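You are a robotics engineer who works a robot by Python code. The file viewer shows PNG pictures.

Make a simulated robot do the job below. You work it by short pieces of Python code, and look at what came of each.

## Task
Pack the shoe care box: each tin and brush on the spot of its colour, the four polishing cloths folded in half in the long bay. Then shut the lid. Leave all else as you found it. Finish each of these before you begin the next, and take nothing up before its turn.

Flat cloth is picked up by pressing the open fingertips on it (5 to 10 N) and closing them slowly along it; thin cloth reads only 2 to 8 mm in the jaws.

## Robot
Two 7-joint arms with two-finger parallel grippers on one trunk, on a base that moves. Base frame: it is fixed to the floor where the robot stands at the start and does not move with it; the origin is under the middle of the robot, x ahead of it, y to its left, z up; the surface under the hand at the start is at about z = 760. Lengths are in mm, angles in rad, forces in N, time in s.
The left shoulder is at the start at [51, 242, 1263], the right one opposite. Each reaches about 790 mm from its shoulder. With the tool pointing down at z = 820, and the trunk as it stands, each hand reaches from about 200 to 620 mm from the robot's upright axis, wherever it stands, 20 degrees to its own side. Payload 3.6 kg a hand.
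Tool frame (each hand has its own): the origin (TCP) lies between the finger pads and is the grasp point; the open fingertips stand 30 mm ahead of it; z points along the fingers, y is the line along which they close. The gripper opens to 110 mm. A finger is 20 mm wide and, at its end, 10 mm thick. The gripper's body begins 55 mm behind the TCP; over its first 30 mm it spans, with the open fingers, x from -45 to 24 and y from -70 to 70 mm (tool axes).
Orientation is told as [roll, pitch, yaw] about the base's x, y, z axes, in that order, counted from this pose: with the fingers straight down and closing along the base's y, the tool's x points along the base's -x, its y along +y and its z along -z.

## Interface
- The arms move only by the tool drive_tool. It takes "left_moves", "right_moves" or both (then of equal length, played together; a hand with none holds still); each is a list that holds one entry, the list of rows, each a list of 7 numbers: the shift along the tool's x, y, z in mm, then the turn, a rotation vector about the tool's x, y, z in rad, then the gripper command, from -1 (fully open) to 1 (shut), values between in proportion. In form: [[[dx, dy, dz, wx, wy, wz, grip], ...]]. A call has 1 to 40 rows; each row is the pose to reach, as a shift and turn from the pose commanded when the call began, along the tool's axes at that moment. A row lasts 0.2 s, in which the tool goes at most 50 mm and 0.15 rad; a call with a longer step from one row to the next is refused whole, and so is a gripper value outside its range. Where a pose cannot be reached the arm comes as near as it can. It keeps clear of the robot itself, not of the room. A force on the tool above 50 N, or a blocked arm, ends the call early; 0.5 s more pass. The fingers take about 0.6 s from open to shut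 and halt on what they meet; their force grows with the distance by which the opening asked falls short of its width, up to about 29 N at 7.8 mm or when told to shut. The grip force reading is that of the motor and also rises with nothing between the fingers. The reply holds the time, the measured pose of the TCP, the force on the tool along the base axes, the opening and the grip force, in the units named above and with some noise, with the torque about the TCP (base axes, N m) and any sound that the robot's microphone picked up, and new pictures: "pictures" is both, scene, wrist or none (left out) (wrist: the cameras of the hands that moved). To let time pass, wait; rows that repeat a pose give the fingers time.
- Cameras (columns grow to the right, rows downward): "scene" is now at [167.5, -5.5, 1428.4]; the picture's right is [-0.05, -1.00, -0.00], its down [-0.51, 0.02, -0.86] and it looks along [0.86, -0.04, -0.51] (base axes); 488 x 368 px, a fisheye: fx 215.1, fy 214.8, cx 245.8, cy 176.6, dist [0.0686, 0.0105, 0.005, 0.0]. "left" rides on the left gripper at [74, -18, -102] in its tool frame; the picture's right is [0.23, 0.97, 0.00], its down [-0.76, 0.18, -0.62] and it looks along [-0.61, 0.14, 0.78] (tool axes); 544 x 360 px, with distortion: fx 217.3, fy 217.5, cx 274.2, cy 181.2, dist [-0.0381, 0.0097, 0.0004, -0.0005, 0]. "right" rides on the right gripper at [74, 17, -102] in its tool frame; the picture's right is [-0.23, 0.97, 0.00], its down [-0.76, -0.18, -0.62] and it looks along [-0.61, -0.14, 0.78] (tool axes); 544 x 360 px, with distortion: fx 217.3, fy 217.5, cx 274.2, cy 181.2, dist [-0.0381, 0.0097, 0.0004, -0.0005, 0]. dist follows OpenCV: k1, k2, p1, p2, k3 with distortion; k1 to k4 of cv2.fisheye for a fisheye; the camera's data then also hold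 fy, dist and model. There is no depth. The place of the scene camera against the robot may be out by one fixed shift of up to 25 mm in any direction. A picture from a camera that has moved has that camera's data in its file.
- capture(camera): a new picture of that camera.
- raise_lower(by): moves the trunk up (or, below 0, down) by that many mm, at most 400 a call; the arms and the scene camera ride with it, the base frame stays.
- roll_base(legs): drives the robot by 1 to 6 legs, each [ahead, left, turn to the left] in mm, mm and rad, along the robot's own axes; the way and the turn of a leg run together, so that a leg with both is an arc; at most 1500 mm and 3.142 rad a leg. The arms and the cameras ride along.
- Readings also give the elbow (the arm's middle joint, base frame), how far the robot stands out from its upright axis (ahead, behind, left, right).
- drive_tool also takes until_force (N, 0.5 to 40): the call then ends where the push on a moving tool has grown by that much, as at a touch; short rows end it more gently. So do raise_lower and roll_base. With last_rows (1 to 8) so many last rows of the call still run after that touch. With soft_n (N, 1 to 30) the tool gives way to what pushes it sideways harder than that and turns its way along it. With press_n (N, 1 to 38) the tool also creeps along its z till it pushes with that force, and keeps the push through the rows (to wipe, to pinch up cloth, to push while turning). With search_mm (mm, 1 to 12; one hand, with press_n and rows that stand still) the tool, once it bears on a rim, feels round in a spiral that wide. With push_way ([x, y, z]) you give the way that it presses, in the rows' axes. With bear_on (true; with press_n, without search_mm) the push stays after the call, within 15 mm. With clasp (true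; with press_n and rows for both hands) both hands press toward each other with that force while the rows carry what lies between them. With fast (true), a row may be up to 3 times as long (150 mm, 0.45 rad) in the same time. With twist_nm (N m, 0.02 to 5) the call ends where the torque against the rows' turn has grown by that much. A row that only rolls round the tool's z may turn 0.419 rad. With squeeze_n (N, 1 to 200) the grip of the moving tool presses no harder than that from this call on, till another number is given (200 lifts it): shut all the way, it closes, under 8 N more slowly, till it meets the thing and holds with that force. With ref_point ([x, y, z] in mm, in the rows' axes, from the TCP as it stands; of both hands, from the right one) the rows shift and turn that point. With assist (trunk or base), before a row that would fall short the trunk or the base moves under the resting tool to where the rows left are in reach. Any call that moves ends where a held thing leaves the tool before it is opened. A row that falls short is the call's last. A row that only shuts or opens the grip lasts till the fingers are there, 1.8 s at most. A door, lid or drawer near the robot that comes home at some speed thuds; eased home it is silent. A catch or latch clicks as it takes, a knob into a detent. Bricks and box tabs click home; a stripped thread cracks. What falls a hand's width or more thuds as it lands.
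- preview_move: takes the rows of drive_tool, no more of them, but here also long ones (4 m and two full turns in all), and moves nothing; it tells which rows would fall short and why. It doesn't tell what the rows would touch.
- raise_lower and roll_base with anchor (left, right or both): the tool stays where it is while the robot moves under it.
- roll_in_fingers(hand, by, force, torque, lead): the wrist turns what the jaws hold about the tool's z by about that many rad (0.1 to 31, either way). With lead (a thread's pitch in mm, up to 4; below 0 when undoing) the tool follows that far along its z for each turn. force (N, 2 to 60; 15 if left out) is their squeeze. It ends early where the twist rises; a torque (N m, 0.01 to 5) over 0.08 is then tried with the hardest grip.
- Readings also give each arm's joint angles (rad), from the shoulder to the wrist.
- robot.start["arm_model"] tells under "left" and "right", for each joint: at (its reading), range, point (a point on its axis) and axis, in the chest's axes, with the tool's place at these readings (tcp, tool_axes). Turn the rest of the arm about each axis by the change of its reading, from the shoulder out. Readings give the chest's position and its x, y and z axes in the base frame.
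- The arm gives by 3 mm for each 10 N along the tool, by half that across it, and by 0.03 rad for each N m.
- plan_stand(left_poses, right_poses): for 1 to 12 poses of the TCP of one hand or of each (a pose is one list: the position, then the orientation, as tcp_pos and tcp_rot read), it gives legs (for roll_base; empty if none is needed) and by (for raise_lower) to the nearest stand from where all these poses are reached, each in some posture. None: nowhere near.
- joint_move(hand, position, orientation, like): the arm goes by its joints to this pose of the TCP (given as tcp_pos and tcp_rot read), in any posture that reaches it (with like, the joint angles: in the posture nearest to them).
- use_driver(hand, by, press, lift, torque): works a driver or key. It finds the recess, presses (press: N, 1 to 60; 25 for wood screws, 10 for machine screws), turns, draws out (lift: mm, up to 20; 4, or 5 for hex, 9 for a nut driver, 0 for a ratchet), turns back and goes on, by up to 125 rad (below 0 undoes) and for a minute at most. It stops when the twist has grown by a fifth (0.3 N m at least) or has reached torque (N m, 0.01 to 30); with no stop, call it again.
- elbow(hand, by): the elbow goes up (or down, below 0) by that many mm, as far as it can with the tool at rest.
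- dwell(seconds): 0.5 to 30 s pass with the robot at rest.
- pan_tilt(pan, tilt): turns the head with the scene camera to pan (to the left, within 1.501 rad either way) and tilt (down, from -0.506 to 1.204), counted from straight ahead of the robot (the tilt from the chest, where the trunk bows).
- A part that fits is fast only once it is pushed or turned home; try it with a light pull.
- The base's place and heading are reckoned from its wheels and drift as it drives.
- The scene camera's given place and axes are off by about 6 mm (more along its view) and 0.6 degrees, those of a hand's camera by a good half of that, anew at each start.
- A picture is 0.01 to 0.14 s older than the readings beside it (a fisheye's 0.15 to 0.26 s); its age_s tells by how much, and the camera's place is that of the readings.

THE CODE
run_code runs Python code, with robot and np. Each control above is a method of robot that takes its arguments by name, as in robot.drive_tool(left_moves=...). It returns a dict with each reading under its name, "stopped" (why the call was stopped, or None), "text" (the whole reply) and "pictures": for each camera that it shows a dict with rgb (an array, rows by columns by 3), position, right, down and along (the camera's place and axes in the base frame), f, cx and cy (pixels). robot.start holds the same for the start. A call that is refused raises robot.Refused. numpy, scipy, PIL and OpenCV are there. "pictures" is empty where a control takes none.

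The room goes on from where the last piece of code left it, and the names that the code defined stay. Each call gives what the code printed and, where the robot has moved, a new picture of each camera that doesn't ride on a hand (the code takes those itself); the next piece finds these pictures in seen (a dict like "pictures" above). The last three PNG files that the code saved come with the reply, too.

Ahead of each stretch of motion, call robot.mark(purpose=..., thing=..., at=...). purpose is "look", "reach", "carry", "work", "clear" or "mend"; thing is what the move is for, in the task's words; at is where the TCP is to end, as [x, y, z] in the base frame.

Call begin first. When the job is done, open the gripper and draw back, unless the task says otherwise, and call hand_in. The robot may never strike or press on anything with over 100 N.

Request:
begin()

```text
The code runs in /workdir/runs/start0.
t: 0.0
left_tcp_pos: [407.8, 74.1, 1229.3]
left_tcp_rot: [-0.009, -0.004, 0.005]
left_wrist_force: [0.0, 0.0, 0.0]
left_wrist_torque: [0.0, 0.0, 0.0]
left_finger_gap: 110.0
left_grip_force: 0.1
left_joint angles: [2.073, 0.443, -1.571, 1.784, -1.847, 2.032, -2.456]
left_elbow: [319.9, 348.8, 1382.0]
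right_tcp_pos: [357.0, -207.6, 1227.1]
right_tcp_rot: [0.003, -0.005, 0.002]
right_wrist_force: [0.0, 0.0, 0.0]
right_wrist_torque: [0.0, 0.0, 0.0]
right_finger_gap: 110.0
right_grip_force: 0.1
right_joint angles: [2.073, 0.904, -1.508, 2.129, -1.911, 2.183, -2.637]
right_elbow: [248.0, -469.1, 1352.1]
trunk travel left (down, up): [-378.0, 385.0]
robot x, y, heading: [1.2, -0.6, 0.0]
stands out: [460.0, 270.0, 400.0, 530.0]
chest position: [31.9, -0.1, 1264.4]
chest axes: [[0.9962, 0.0, -0.0871], [0.0, 1.0, 0.0001], [0.0871, -0.0001, 0.9962]]
head pan, tilt: [-0.047, 0.534]
at 0 s; pictures: scene
```

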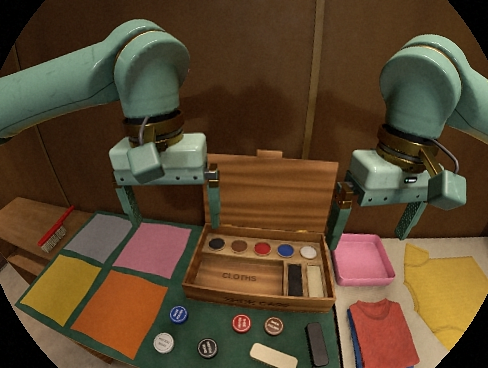

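```python
from PIL import Image
import cv2, json
print(robot.start.keys())
for k,v in robot.start.items():
    if k not in('pictures','text'): print(k, v)
def save(p,name,scale=2,crop=None):
    im=Image.fromarray(p['rgb'])
    if crop: im=im.crop(crop)
    im=im.resize((int(im.width*scale),int(im.height*scale)),Image.LANCZOS); im.save(name)
P={}
for c in ['scene','left','right']:
    r=robot.capture(camera=c)
    P[c]=r['pictures'][c]
    print(c,{k:v for k,v in P[c].items() if k!='rgb'})
save(P['scene'],'scene.png',3); save(P['left'],'left.png',2); save(P['right'],'right.png',2)
```

```text
dict_keys(['stopped', 'text', 't', 'left_tcp_pos', 'left_tcp_rot', 'left_wrist_force', 'left_wrist_torque', 'left_finger_gap', 'left_grip_force', 'left_joint angles', 'left_elbow', 'right_tcp_pos', 'right_tcp_rot', 'right_wrist_force', 'right_wrist_torque', 'right_finger_gap', 'right_grip_force', 'right_joint angles', 'right_elbow', 'trunk travel left (down, up)', 'robot x, y, heading', 'stands out', 'chest position', 'chest axes', 'head pan, tilt', 'pictures', 'arm_model'])
stopped None
t 0.0
left_tcp_pos [407.8, 74.1, 1229.3]
left_tcp_rot [-0.009, -0.004, 0.005]
left_wrist_force [0.0, 0.0, 0.0]
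left_wrist_torque [0.0, 0.0, 0.0]
left_finger_gap 110.0
left_grip_force 0.1
left_joint angles [2.073, 0.443, -1.571, 1.784, -1.847, 2.032, -2.456]
left_elbow [319.9, 348.8, 1382.0]
right_tcp_pos [357.0, -207.6, 1227.1]
right_tcp_rot [0.003, -0.005, 0.002]
right_wrist_force [0.0, 0.0, 0.0]
right_wrist_torque [0.0, 0.0, 0.0]
right_finger_gap 110.0
right_grip_force 0.1
right_joint angles [2.073, 0.904, -1.508, 2.129, -1.911, 2.183, -2.637]
right_elbow [248.0, -469.1, 1352.1]
trunk travel left (down, up) [-378.0, 385.0]
robot x, y, heading [1.2, -0.6, 0.0]
stands out [460.0, 270.0, 400.0, 530.0]
chest position [31.9, -0.1, 1264.4]
chest axes [[0.9962, 0.0, -0.0871], [0.0, 1.0, 0.0001], [0.0871, -0.0001, 0.9962]]
head pan, tilt [-0.047, 0.534]
arm_model {'left': {'at': [2.07363, 0.44401, -1.57149, 1.78425, -1.84603, 2.03121, -2.45568], 'range': [[-1.15192, 2.96706], [-0.40143, 2.56563], [-2.56563, 2.56563], [0.03491, 2.51327], [-2.86234, 2.86234], [-2.86234, 2.86234], [-3.00197, 3.00197]], 'point': [[19.4, 173.8, 0.2], [19.4, 241.8, 0.2], [93.4, 282.0, 41.0], [277.2, 349.5, 142.1], [320.5, 266.5, 165.9], [359.8, 75.8, 187.4], [364.9, 75.4, 132.6]], 'axis': [[0.0, -1.0, 0.0001], [-0.4823, 0.0001, 0.876], [-0.7911, -0.4296, -0.4355], [0.482, 0.0006, -0.8762], [-0.2006, 0.9735, -0.1096], [0.497, 0.6773, 0.5424], [-0.0914, 0.0081, 0.9958]], 'slides': [False, False, False, False, False, False, False], 'tcp': [377.2, 74.3, -1.8], 'tool_axes': [[-0.9958, -0.0058, -0.0914], [-0.0051, 1.0, -0.0086], [0.0914, -0.0081, -0.9958]]}, 'right': {'at': [2.07363, 0.90373, -1.50779, 2.12878, -1.91114, 2.18271, -2.63667], 'range': [[-1.15192, 2.96706], [-0.40143, 2.56563], [-2.56563, 2.56563], [0.03491, 2.51327], [-2.86234, 2.86234], [-2.86234, 2.86234], [-3.00197, 3.00197]], 'point': [[19.4, -173.6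, 0.2], [19.4, -241.6, 0.2], [70.1, -315.1, 28.2], [207.6, -468.7, 106.0], [256.0, -392.0, 139.4], [308.9, -207.9, 180.4], [314.0, -207.8, 125.7]], 'axis': [[0.0, -1.0, 0.0001], [0.4824, -0.0001, -0.876], [0.542, -0.7856, 0.2985], [-0.5247, -0.0389, 0.8504], [0.2699, 0.9398, 0.2095], [-0.3723, 0.7584, -0.535], [0.0935, 0.003, -0.9956]], 'slides': [False, False, False, False, False, False, False], 'tcp': [326.7, -207.4, -8.7], 'tool_axes': [[-0.9956, -0.0025, -0.0935], [-0.0027, 1.0, 0.0028], [0.0935, 0.003, -0.9956]]}}
scene {'position': array([ 167.5,   -5.5, 1428.4]), 'right': array([-4.640e-02, -9.989e-01, -1.000e-04]), 'down': array([-0.5088,  0.0237, -0.8606]), 'along': array([ 0.8597, -0.0399, -0.5093]), 'f': 215.1, 'cx': 245.8, 'cy': 176.6, 'fy': 214.8, 'dist': array([0.0686, 0.0105, 0.005 , 0.    ]), 'model': 'fisheye', 'age_s': 0.169}
left {'position': array([ 334.7,   58.2, 1332. ]), 'right': array([-0.2338,  0.9723, -0.0097]), 'down': array([0.7575, 0.1883, 0.625 ]), 'along': array([ 0.6095,  0.1388, -0.7805]), 'f': 217.3, 'cx': 274.2, 'cy': 181.2, 'fy': 217.5, 'dist': array([-0.0381,  0.0097,  0.0004, -0.0005,  0.    ]), 'model': 'radial', 'age_s': 0.025}
right {'position': array([ 282.2, -191.9, 1328.7]), 'right': array([0.2239, 0.9746, 0.0037]), 'down': array([ 0.7581, -0.1766,  0.6277]), 'along': array([ 0.6124, -0.1377, -0.7785]), 'f': 217.3, 'cx': 274.2, 'cy': 181.2, 'fy': 217.5, 'dist': array([-0.0381,  0.0097,  0.0004, -0.0005,  0.    ]), 'model': 'radial', 'age_s': 0.043}
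at 0 s; pictures: scene.png, left.png, right.png
```

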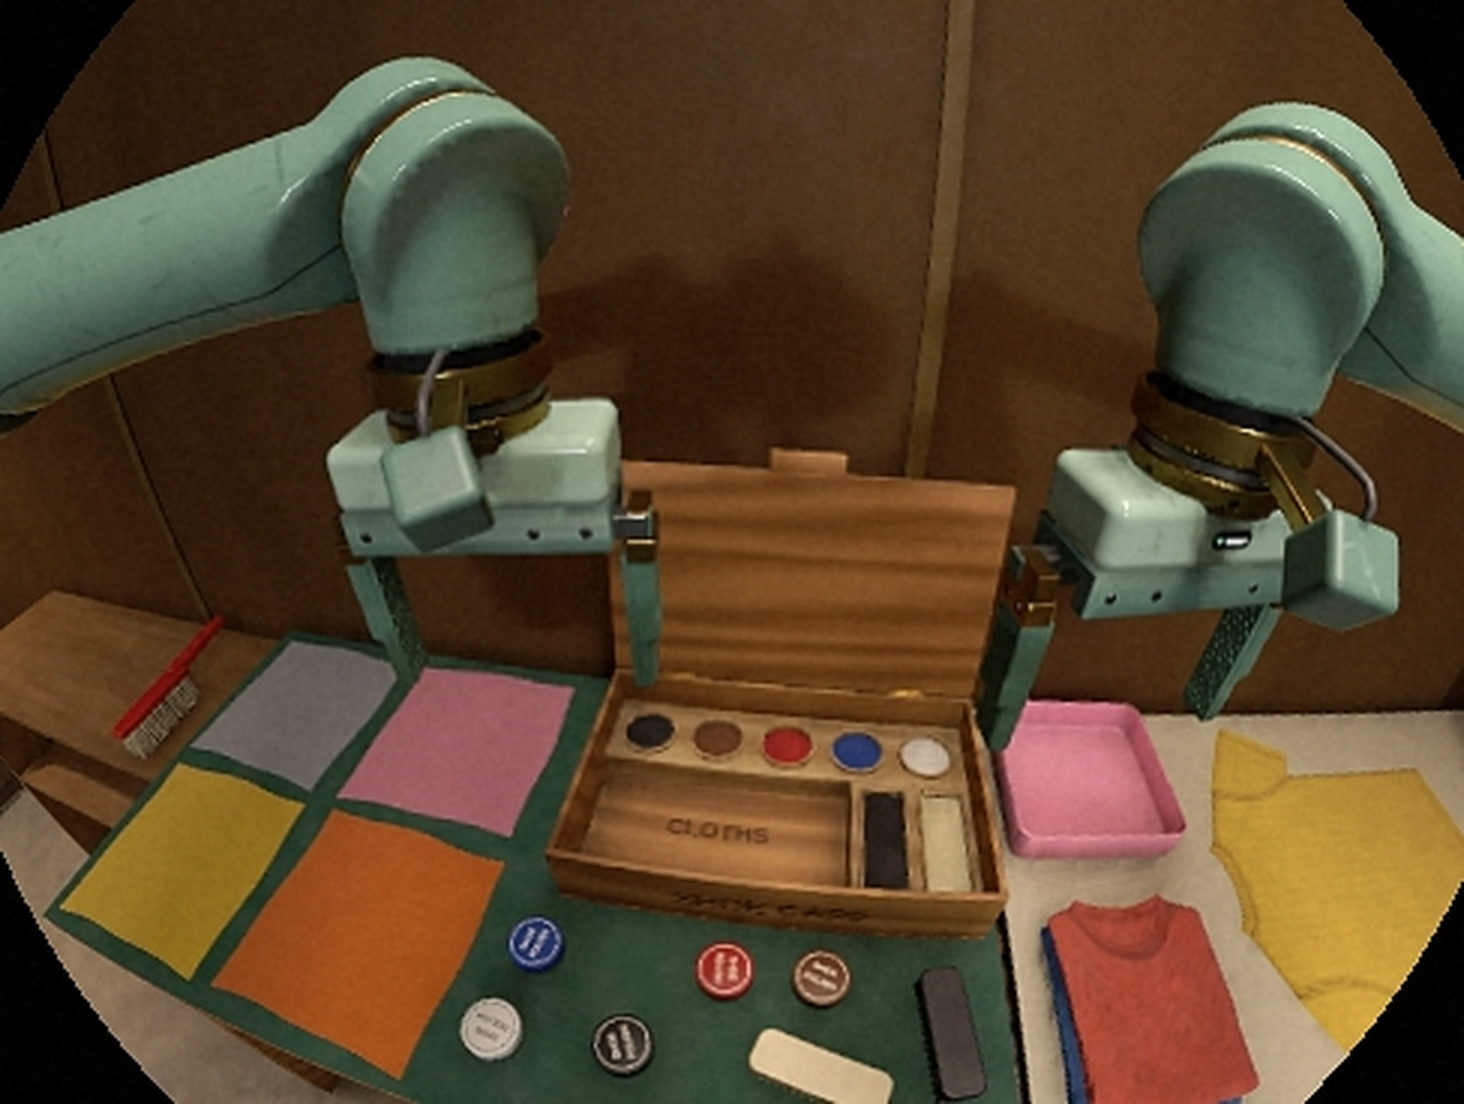

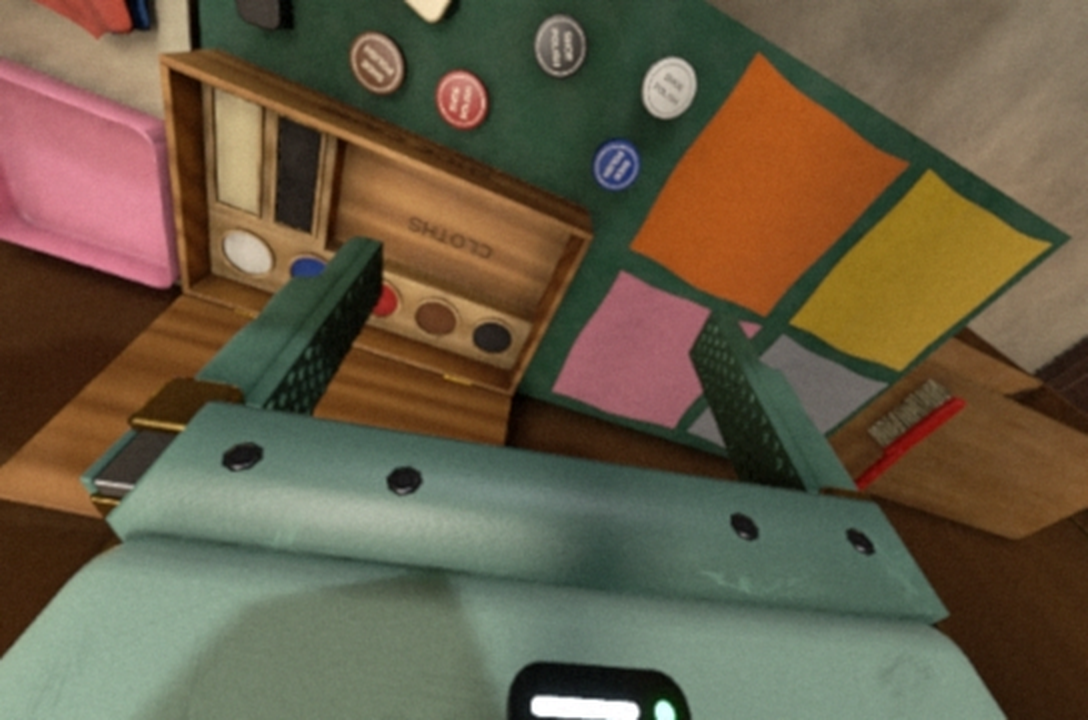

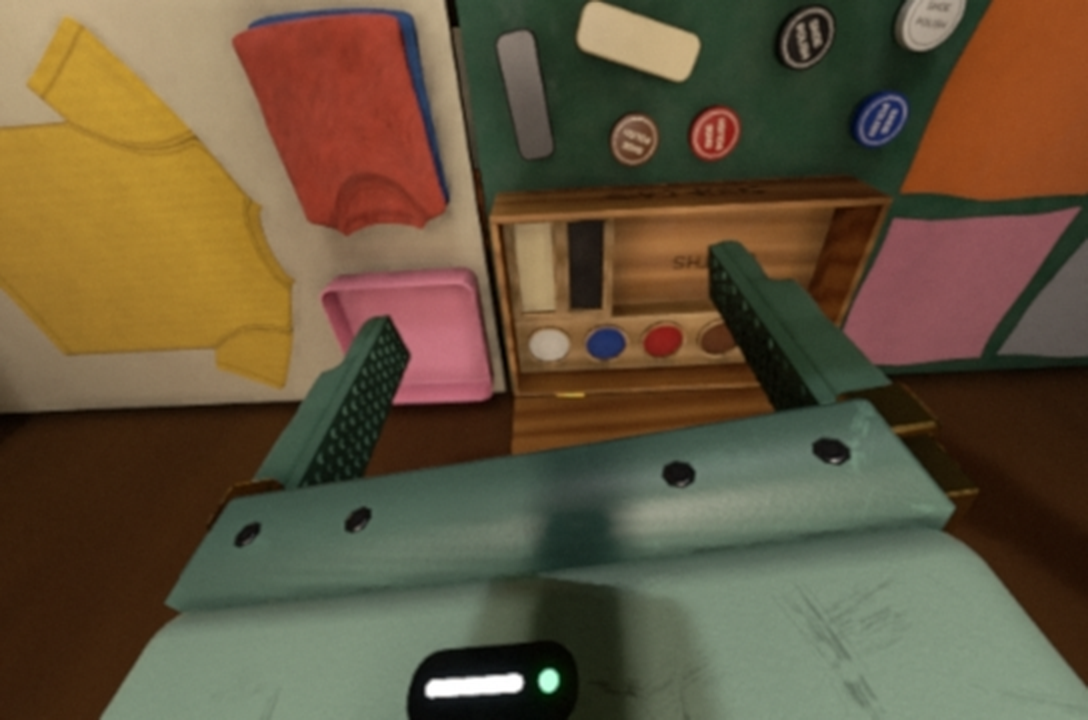

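```python
from scipy.spatial.transform import Rotation as Rot
from PIL import ImageDraw
def Kof(p): return np.array([[p['f'],0,p['cx']],[0,p.get('fy',p['f']),p['cy']],[0,0,1.]])
def Rcam(p):
    M=np.array([p['right'],p['down'],p['along']],float).T
    u,s,vt=np.linalg.svd(M); return u@vt
def ray(p,uv):
    uv=np.array(uv,float).reshape(-1,1,2)
    if p.get('model')=='fisheye': n=cv2.fisheye.undistortPoints(uv,Kof(p),np.array(p['dist'],float))
    else: n=cv2.undistortPointsIter(uv,Kof(p),np.array(p['dist'],float),None,None,(3,50,1e-9))
    n=n.reshape(-1,2); d=np.c_[n,np.ones(len(n))]@Rcam(p).T
    d/=np.linalg.norm(d,axis=1)[:,None]
    return d if len(d)>1 else d[0]
def proj(p,X):
    X=np.array(X,float).reshape(-1,3); Xc=(X-p['position'])@Rcam(p)
    if p.get('model')=='fisheye':
        r=np.hypot(Xc[:,0],Xc[:,1]); th=np.arctan2(r,Xc[:,2]); k=p['dist']
        td=th*(1+k[0]*th**2+k[1]*th**4+k[2]*th**6+k[3]*th**8); s=td/np.maximum(r,1e-9)
        uv=np.c_[p['f']*Xc[:,0]*s+p['cx'],p['fy']*Xc[:,1]*s+p['cy']]
    else:
        uv=cv2.projectPoints(Xc.reshape(-1,1,3),np.zeros(3),np.zeros(3),Kof(p),np.array(p['dist'],float))[0].reshape(-1,2)
        uv[Xc[:,2]<=0.25*np.linalg.norm(Xc,axis=1)]=-1e4
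    return uv if len(uv)>1 else uv[0]
def onz(p,uv,z):
    d=np.atleast_2d(ray(p,uv)); t=(z-p['position'][2])/d[:,2]; X=p['position']+d*t[:,None]
    return X if len(X)>1 else X[0]
def tri(obs):
    A=np.zeros((3,3));b=np.zeros(3)
    for p,uv in obs:
        d=ray(p,uv);M=np.eye(3)-np.outer(d,d);A+=M;b+=M@p['position']
    X=np.linalg.solve(A,b)
    return X,[np.round(proj(p,X)-uv,1) for p,uv in obs]
def cap(c,n=6):
    ps=[robot.capture(camera=c)['pictures'][c] for i in range(n)]
    p=dict(ps[-1]); p['rgb']=np.mean([q['rgb'].astype(float) for q in ps],0).round().astype(np.uint8)
    return p
def ortho(p,z,xr,yr,res=1.0,name=None,grid=50,gain=1.0):
    # top view: up=+x, left=+y
    xs=np.arange(xr[1],xr[0],-res); ys=np.arange(yr[1],yr[0],-res)
    XX,YY=np.meshgrid(xs,ys,indexing='ij')
    uv=proj(p,np.c_[XX.ravel(),YY.ravel(),np.full(XX.size,z)]).astype(np.float32)
    im=cv2.remap(p['rgb'],uv[:,0].reshape(XX.shape),uv[:,1].reshape(XX.shape),cv2.INTER_CUBIC)
    im=np.clip(im*gain,0,255).astype(np.uint8)
    if name:
        I=Image.fromarray(im); d=ImageDraw.Draw(I,'RGBA')
        if grid:
            for x in np.arange(np.ceil(xr[0]/grid)*grid,xr[1],grid):
                r=(xr[1]-x)/res; d.line([(0,r),(I.width,r)],fill=(255,255,255,60)); d.text((2,r),str(int(x)),fill=(255,255,0,255))
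            for y in np.arange(np.ceil(yr[0]/grid)*grid,yr[1],grid):
                c=(yr[1]-y)/res; d.line([(c,0),(c,I.height)],fill=(255,255,255,60)); d.text((c+2,2),str(int(y)),fill=(255,255,0,255))
        I.save(name)
    return im
np.set_printoptions(precision=3,suppress=True,linewidth=160)
P0={c:cap(c,8) for c in ['scene','left','right']}
ortho(P0['scene'],760,(150,1000),(-450,850),1.0,'o1.png')
ortho(P0['left'],760,(150,1000),(-450,850),1.0,'o2.png')
ortho(P0['right'],760,(150,1000),(-450,850),1.0,'o3.png')
```

```text
at 0 s; pictures: o1.png, o2.png, o3.png
```

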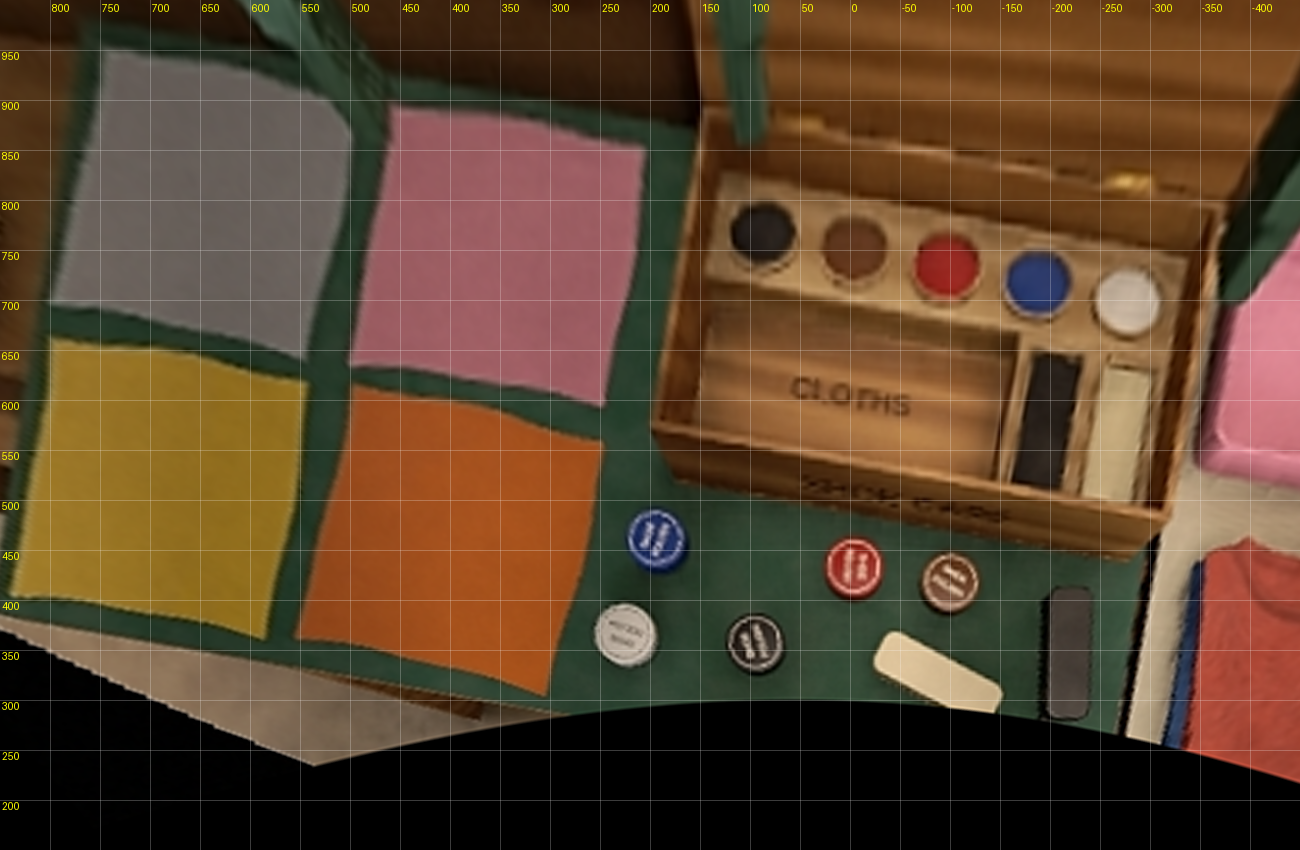

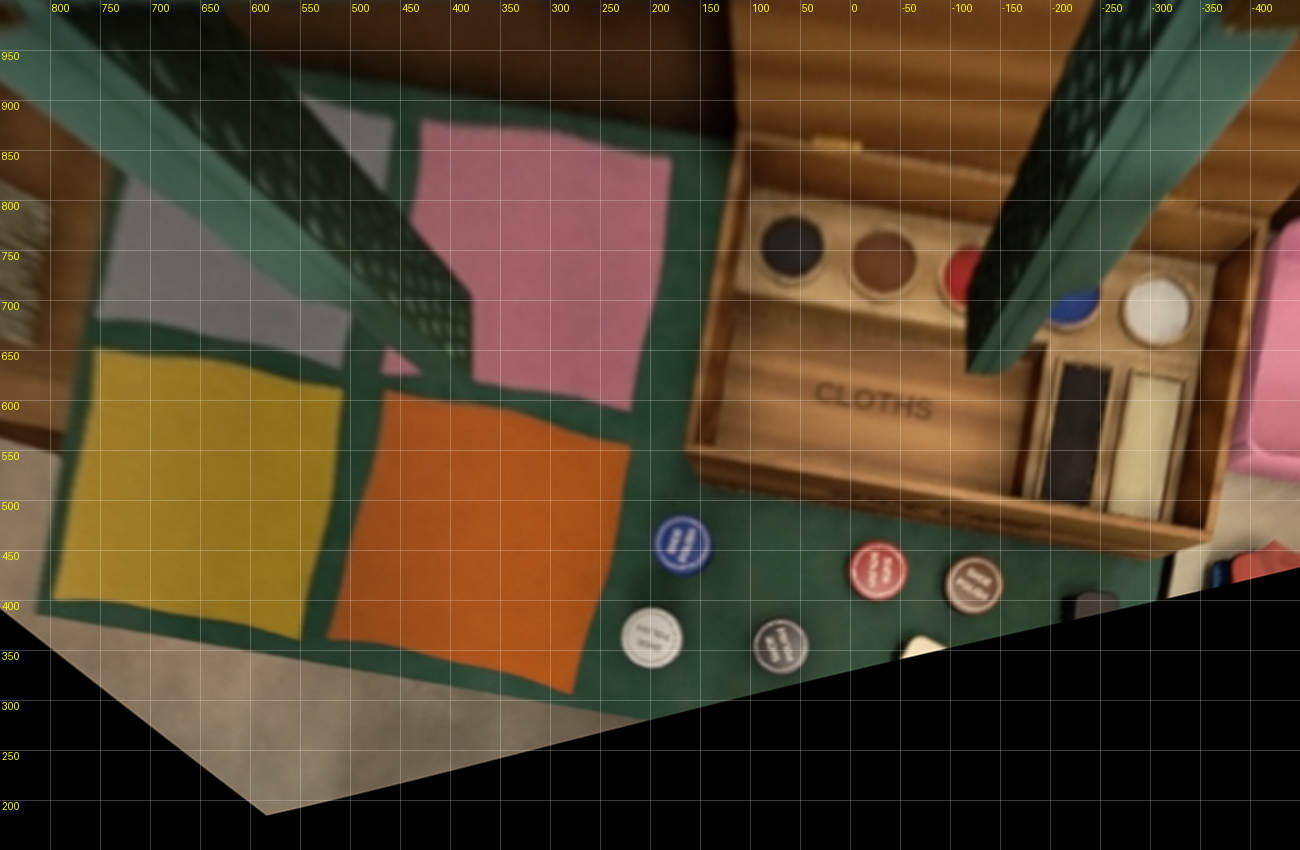

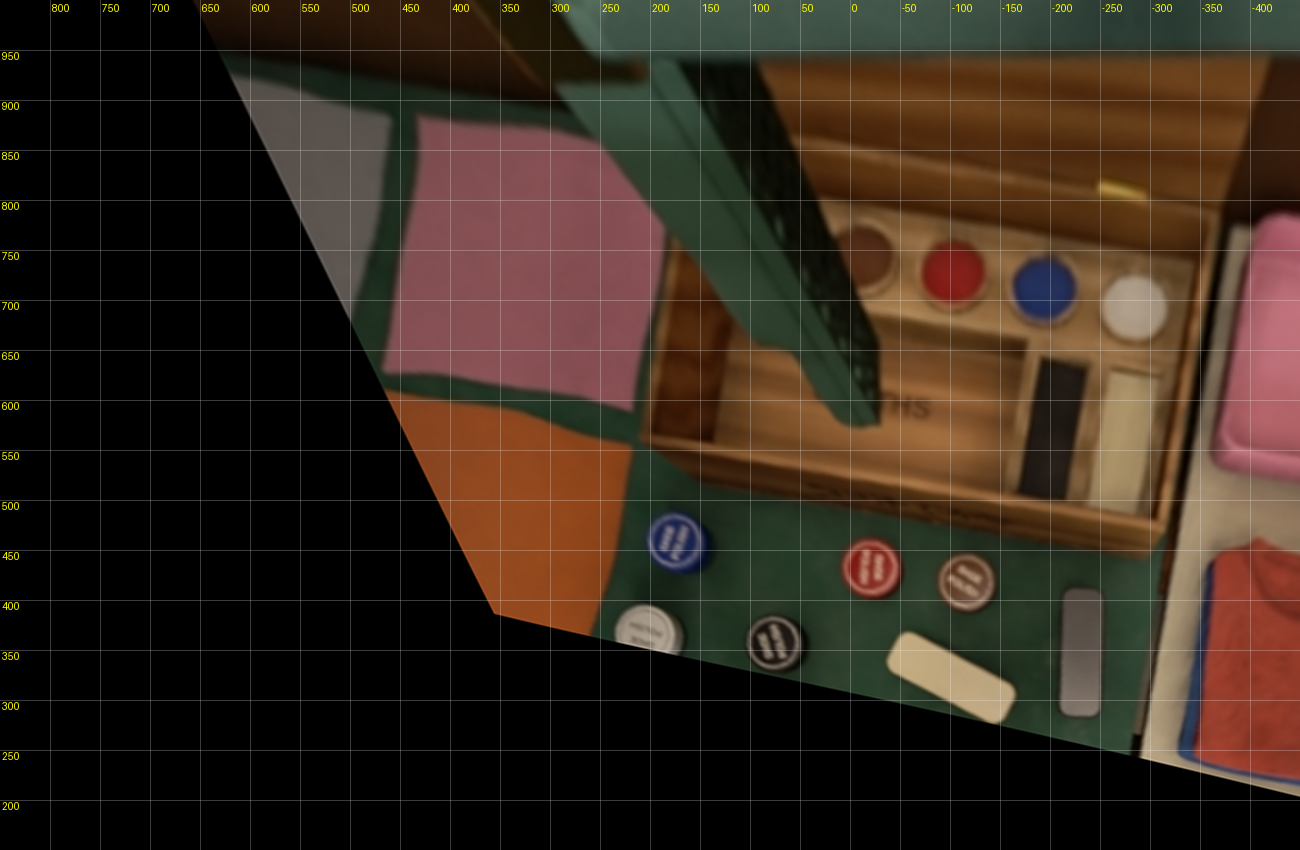

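```python
for i,c in enumerate(['scene','left','right']):
    ortho(P0[c],760,(240,920),(-440,260),0.6,f'o{i+1}.png',gain=1.3)
```

```text
at 0 s; pictures: o1.png, o2.png, o3.png
```

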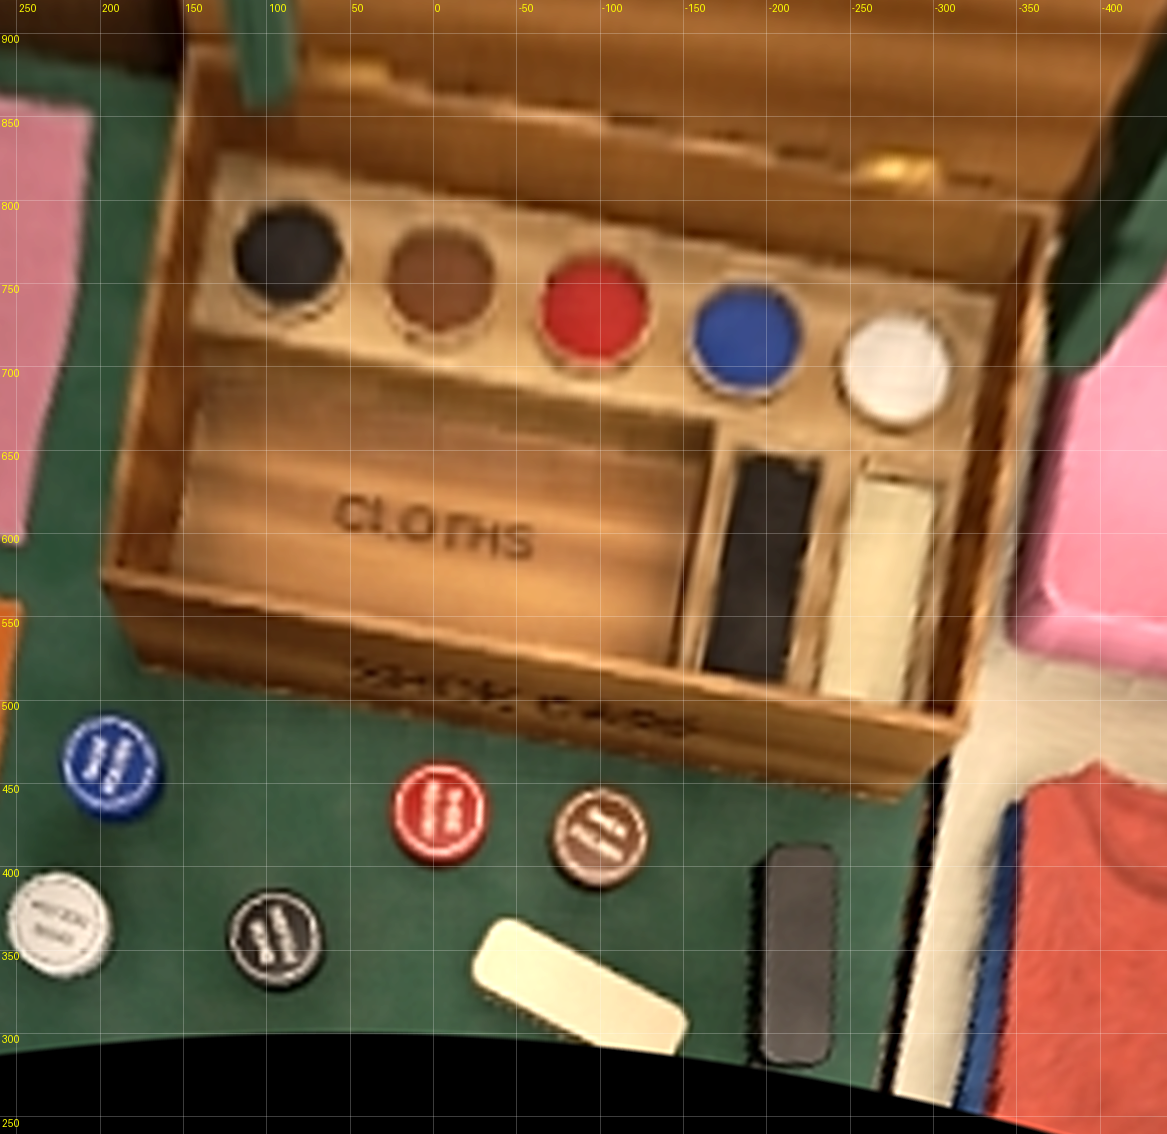

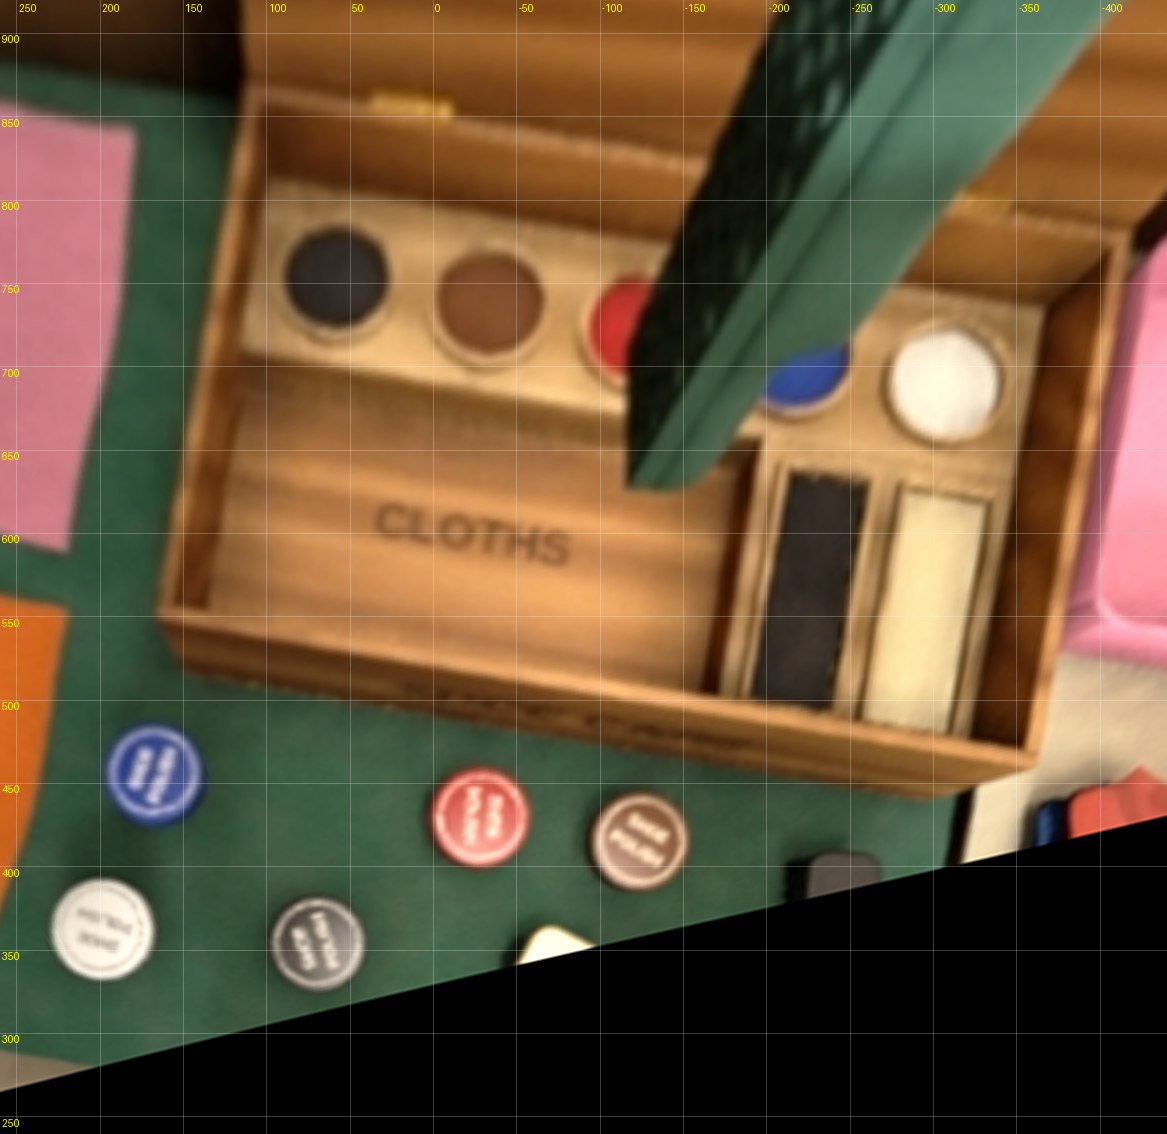

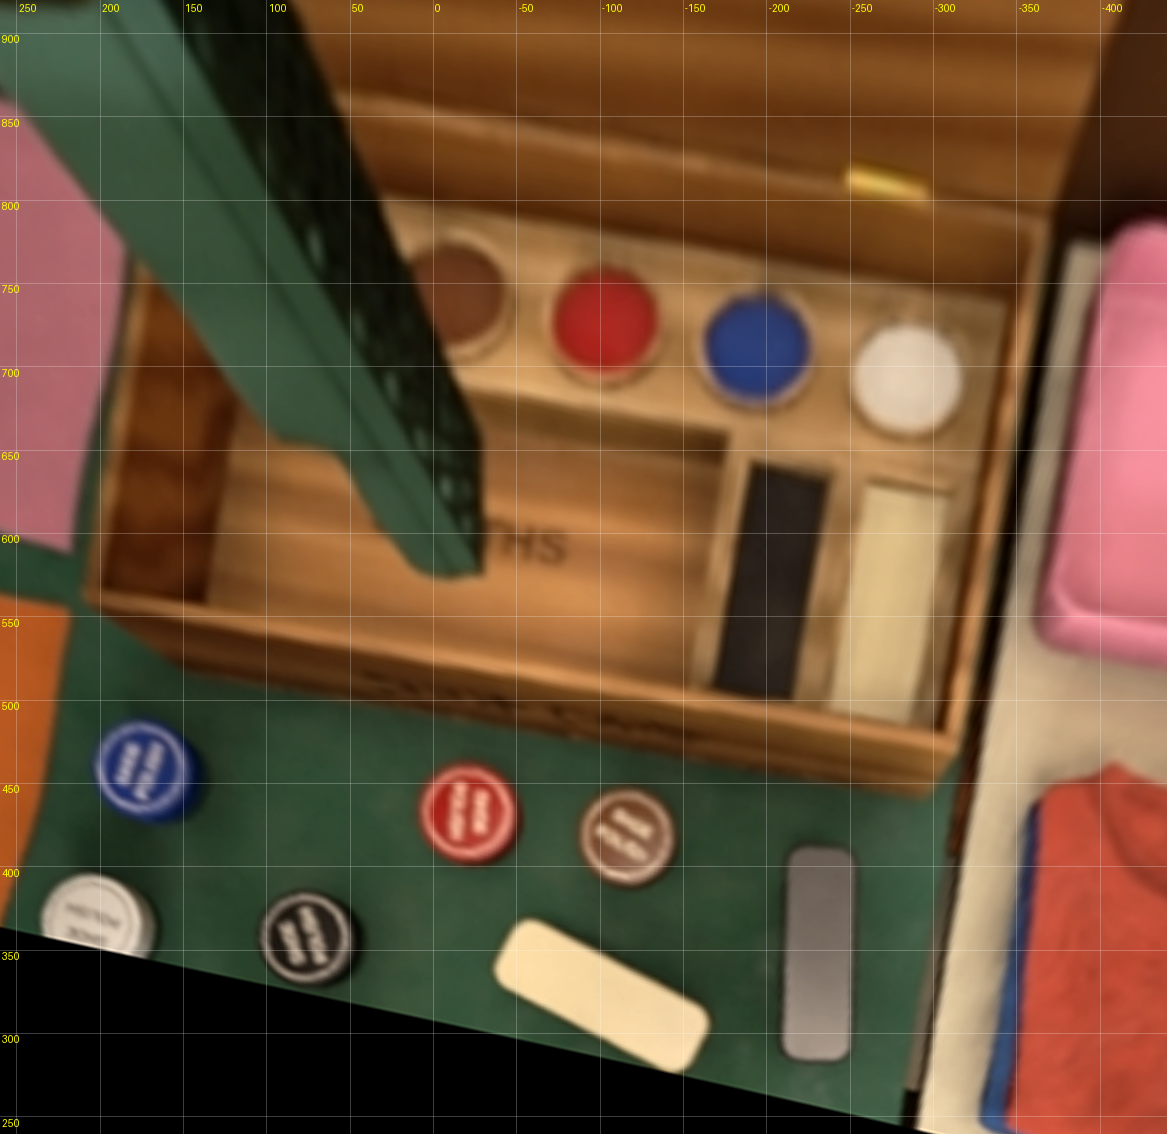

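```python
from scipy.optimize import least_squares
A={'scene':dict(tblue=(110,763),twhite=(58,922),tblack=(275,937),tred=(441,812),tbrown=(600,836),FLt=(102,578),FRt=(967,727),FLb=(143,668),FRb=(900,800),sblack=(288,253),sbrown=(441,279),sred=(594,309),sblue=(747,337),swhite=(896,366),hL=(350,73),hR=(900,170),bay=(715,422),BLt=(192,45),BRt=(1060,205),kb1=(738,455),kb2=(820,461),cb1=(860,475),cb2=(940,486),bk=(800,845),bc=(510,917)),
'left':dict(tblue=(154,773),twhite=(102,928),tblack=(317,943),tred=(480,817),tbrown=(640,841),FLt=(158,613),FRt=(1037,766),FLb=(187,672),FRb=(935,798),sblack=(337,277),sbrown=(490,303),swhite=(945,385),hL=(412,106),hR=(985,200),bay=(760,437),BLt=(247,87),BRt=(1131,232),kb1=(790,470),kb2=(868,482),cb1=(905,490),cb2=(987,502),bk=(845,852),bc=(550,925)),
'right':dict(tblue=(142,767),twhite=(91,921),tblack=(306,937),tred=(468,812),tbrown=(627,836),FLt=(83,600),FRt=(957,748),FLb=(185,670),FRb=(925,797),sred=(605,320),sblue=(757,346),swhite=(907,378),hR=(887,184),bay=(730,431),BRt=(1050,217),kb1=(750,461),kb2=(831,475),cb1=(866,483),cb2=(947,496),bk=(822,846),bc=(533,919))}
B={'scene':dict(o1=(353,384),o2=(604,441),o3=(546,696),o4=(296,638),y1=(52,338),y2=(308,382),y3=(265,639),y4=(10,595),p1=(390,106),p2=(646,147),p3=(604,406),p4=(349,365),g1=(104,48),g3=(305,360),g4=(50,303)),
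'left':dict(o1=(385,390),o2=(631,445),o3=(572,694),o4=(327,638),y1=(95,349),y2=(343,389),y3=(301,639),y4=(52,598),p1=(421,120),p2=(671,157),p3=(631,411),p4=(381,374),g3=(341,368),g4=(95,318),g2=(394,119)),
'right':dict(p1=(417,116),p3=(633,411),p4=(383,372),o1=(386,390),o2=(633,445),g2=(392,117))}
OBS=[]
for c in A:
    for k,(u,v) in A[c].items(): OBS.append((c,k,proj(P0[c],[920-.6*v,260-.6*u,760])))
    for k,(u,v) in B[c].items(): OBS.append((c,k,proj(P0[c],[1000-v,850-u,760])))
names=sorted({k for c,k,_ in OBS if sum(1 for o in OBS if o[1]==k)>1})
def adj(p,d):
    q=dict(p); R=Rot.from_rotvec(d[3:6]).as_matrix()@Rcam(p)
    q['position']=p['position']+d[:3]; q['right'],q['down'],q['along']=R.T; return q
cams=['scene','left','right']
X0=np.array([tri([(P0[c],uv) for c,k,uv in OBS if k==n])[0] for n in names])
def res(x):
    C={c:adj(P0[c],x[6*i:6*i+6]) for i,c in enumerate(cams)}; X=x[19:].reshape(-1,3); r=[]
    for c,k,uv in OBS:
        if k in names: r+=list((proj(C[c],X[names.index(k)])-uv)/0.5)
    r+=list(x[0:3]/15)+list(x[3:6]/0.008)
    for i in (1,2): r+=list(x[6*i:6*i+3]/3.5)+list(x[6*i+3:6*i+6]/0.006)
    for n in names:
        if n[0] in 'oypg' and len(n)==2: r.append((X[names.index(n)][2]-x[18])/1.5)
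    r.append((x[18]-761)/8)
    return np.array(r)
sol=least_squares(res,np.r_[np.zeros(18),760,X0.ravel()],x_scale='jac')
print(sol.x[:18].reshape(3,6),sol.x[18],np.std(sol.fun))
PT=dict(zip(names,sol.x[19:].reshape(-1,3)))
for n in names: print(n,PT[n].round(1))
C0={c:adj(P0[c],sol.x[6*i:6*i+6]) for i,c in enumerate(cams)}
save(P0['scene'],'scene.png',6,(190,140,360,320))
```

```text
[[  6.368 -15.396  -8.509  -0.007   0.004   0.001]
 [ -0.623  -0.352  -1.693   0.004  -0.002  -0.   ]
 [  0.276   1.191   2.742  -0.001   0.004  -0.001]] 757.9410705784173 0.3760369718615311
BLt [789.  104.5 845.4]
BRt [ 711.2 -342.4  847.2]
FLb [516.4 149.8 761.5]
FLt [517.4 149.9 848.1]
FRb [ 439.8 -294.5  764.1]
FRt [ 441.3 -294.6  847.7]
bay [ 637.6 -178.1  794.5]
bc [364.2 -63.4 780.9]
bk [ 405.6 -230.7  784. ]
cb1 [ 603.2 -254.7  802.9]
cb2 [ 596.3 -299.5  803.3]
g2 [883.9 460.3 758.1]
g3 [634.1 513.6 757.9]
g4 [686.  761.6 758.1]
hL [771.5  21.8 851.8]
hR [ 712.9 -256.2  864.3]
kb1 [ 613.  -189.3  805.6]
kb2 [ 608.2 -234.2  803. ]
o1 [611.  468.3 758. ]
o2 [556.  221.2 757.7]
o3 [306.2 280.1 757.7]
o4 [362.4 525.8 757.9]
p1 [883.2 433.3 758.5]
p2 [845.2 181.  757.9]
p3 [590.2 221.1 757.7]
p4 [628.7 471.9 757.8]
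sblack [718.2  59.4 808.2]
sblue [ 678.9 -193.5  803. ]
sbrown [701.5 -24.1 811.5]
sred [ 694.  -108.9  802.3]
swhite [ 661.6 -276.5  803.1]
tblack [354.3  71.2 775.1]
tblue [453.2 165.7 777. ]
tbrown [ 413.6 -117.   774.2]
tred [427.6 -24.  774.2]
twhite [363.2 196.3 775.7]
y1 [653.8 761.  758. ]
y2 [612.8 511.2 757.9]
y3 [361.5 553.5 757.8]
y4 [403.  803.6 758. ]
at 0 s; pictures: scene.png
```

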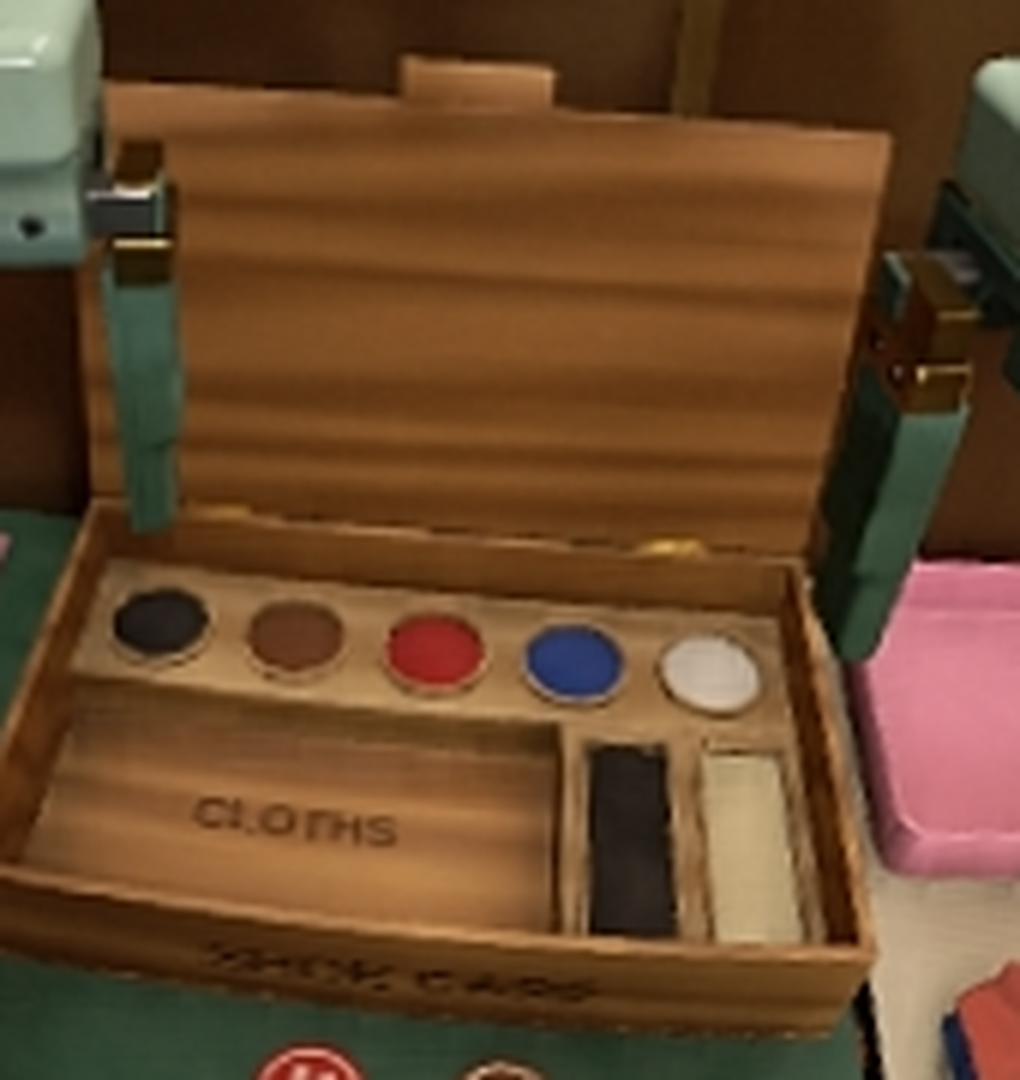

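```python
YB=-0.170
U=np.array([np.cos(YB),np.sin(YB),0]); V=np.array([-np.sin(YB),np.cos(YB),0]); Z=np.array([0,0,1.])
def W(u,v,z): return u*U+v*V+z*Z
def T(X): X=np.array(X,float); return np.stack([X@U,X@V,X[...,2]],-1)
def orthoT(p,z,ur,vr,res=1.0,name=None,grid=50,gain=1.0,ret=False):
    us=np.arange(ur[1],ur[0],-res); vs=np.arange(vr[1],vr[0],-res)
    UU,VV=np.meshgrid(us,vs,indexing='ij')
    X=UU.ravel()[:,None]*U+VV.ravel()[:,None]*V+z*Z
    uv=proj(p,X).astype(np.float32)
    im=cv2.remap(p['rgb'],uv[:,0].reshape(UU.shape),uv[:,1].reshape(UU.shape),cv2.INTER_CUBIC)
    im=np.clip(im*float(gain),0,255).astype(np.uint8)
    I=Image.fromarray(im); d=ImageDraw.Draw(I,'RGBA')
    if grid:
        for x in np.arange(np.ceil(ur[0]/grid)*grid,ur[1],grid):
            r=(ur[1]-x)/res; d.line([(0,r),(I.width,r)],fill=(255,255,255,60)); d.text((2,r),str(int(x)),fill=(255,255,0,255))
        for y in np.arange(np.ceil(vr[0]/grid)*grid,vr[1],grid):
            c=(vr[1]-y)/res; d.line([(c,0),(c,I.height)],fill=(255,255,255,60)); d.text((c+2,2),str(int(y)),fill=(255,255,0,255))
    if name: I.save(name)
    return I if ret else im
for n in names: print(n,T(PT[n]).round(1),end='; ')
for i,c in enumerate(cams): orthoT(C0[c],803,(470,790),(-240,260),0.4,f'o{i+1}.png',grid=20,gain=1.3)
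print()
for lp,rp in [([[661,-276,830,0,0,YB]],None),]:
    pass
r=robot.plan_stand(right_poses=[[661,-276,830,0,0,YB],[363,196,790,0,0,0]]); print(r['text'])
r=robot.plan_stand(right_poses=[[661,-276,830,0,0,YB],[340,-230,790,0,0,0]],left_poses=[[718,59,830,0,0,YB],[354,71,790,0,0,0]]); print(r['text'])
```

```text
BLt [759.9 236.5 845.4]; BRt [ 758.9 -217.2  847.2]; FLb [483.6 235.  761.5]; FLt [484.6 235.2 848.1]; FRb [ 483.3 -215.9  764.1]; FRt [ 484.8 -215.7  847.7]; bay [658.6 -67.7 794.5]; bc [369.7  -0.9 780.9]; bk [ 438.7 -158.8  784. ]; cb1 [ 637.6 -149.   802.9]; cb2 [ 638.3 -194.3  803.3]; g2 [793.3 603.2 758.1]; g3 [538.1 613.5 757.9]; g4 [547.3 866.7 758.1]; hL [756.7 152.  851.8]; hR [ 745.9 -131.9  864.3]; kb1 [636.2 -82.9 805.6]; kb2 [ 639.1 -127.9  803. ]; o1 [522.9 565.  758. ]; o2 [510.6 312.1 757.7]; o3 [254.4 327.8 757.7]; o4 [268.2 579.6 757.9]; p1 [797.2 576.5 758.5]; p2 [802.4 321.4 757.9]; p3 [544.3 317.8 757.7]; p4 [539.8 571.4 757.8]; sblack [697.8 180.  808.2]; sblue [701.8 -75.9 803. ]; sbrown [695.5  95.  811.5]; sred [702.4  10.1 802.3]; swhite [ 698.9 -160.6  803.1]; tblack [337.1 130.1 775.1]; tblue [418.7 240.  777. ]; tbrown [427.4 -45.3 774.2]; tred [425.5  48.7 774.2]; twhite [324.7 254.9 775.7]; y1 [515.6 860.7 758. ]; y2 [517.5 607.5 757.9]; y3 [262.6 606.7 757.8]; y4 [261.2 860.2 758. ]; 
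legs: [[75.0, 75.0, 0.0]]
by: -200.0
legs: None
by: None
at 0 s; pictures: scene, o1.png, o2.png, o3.png
```

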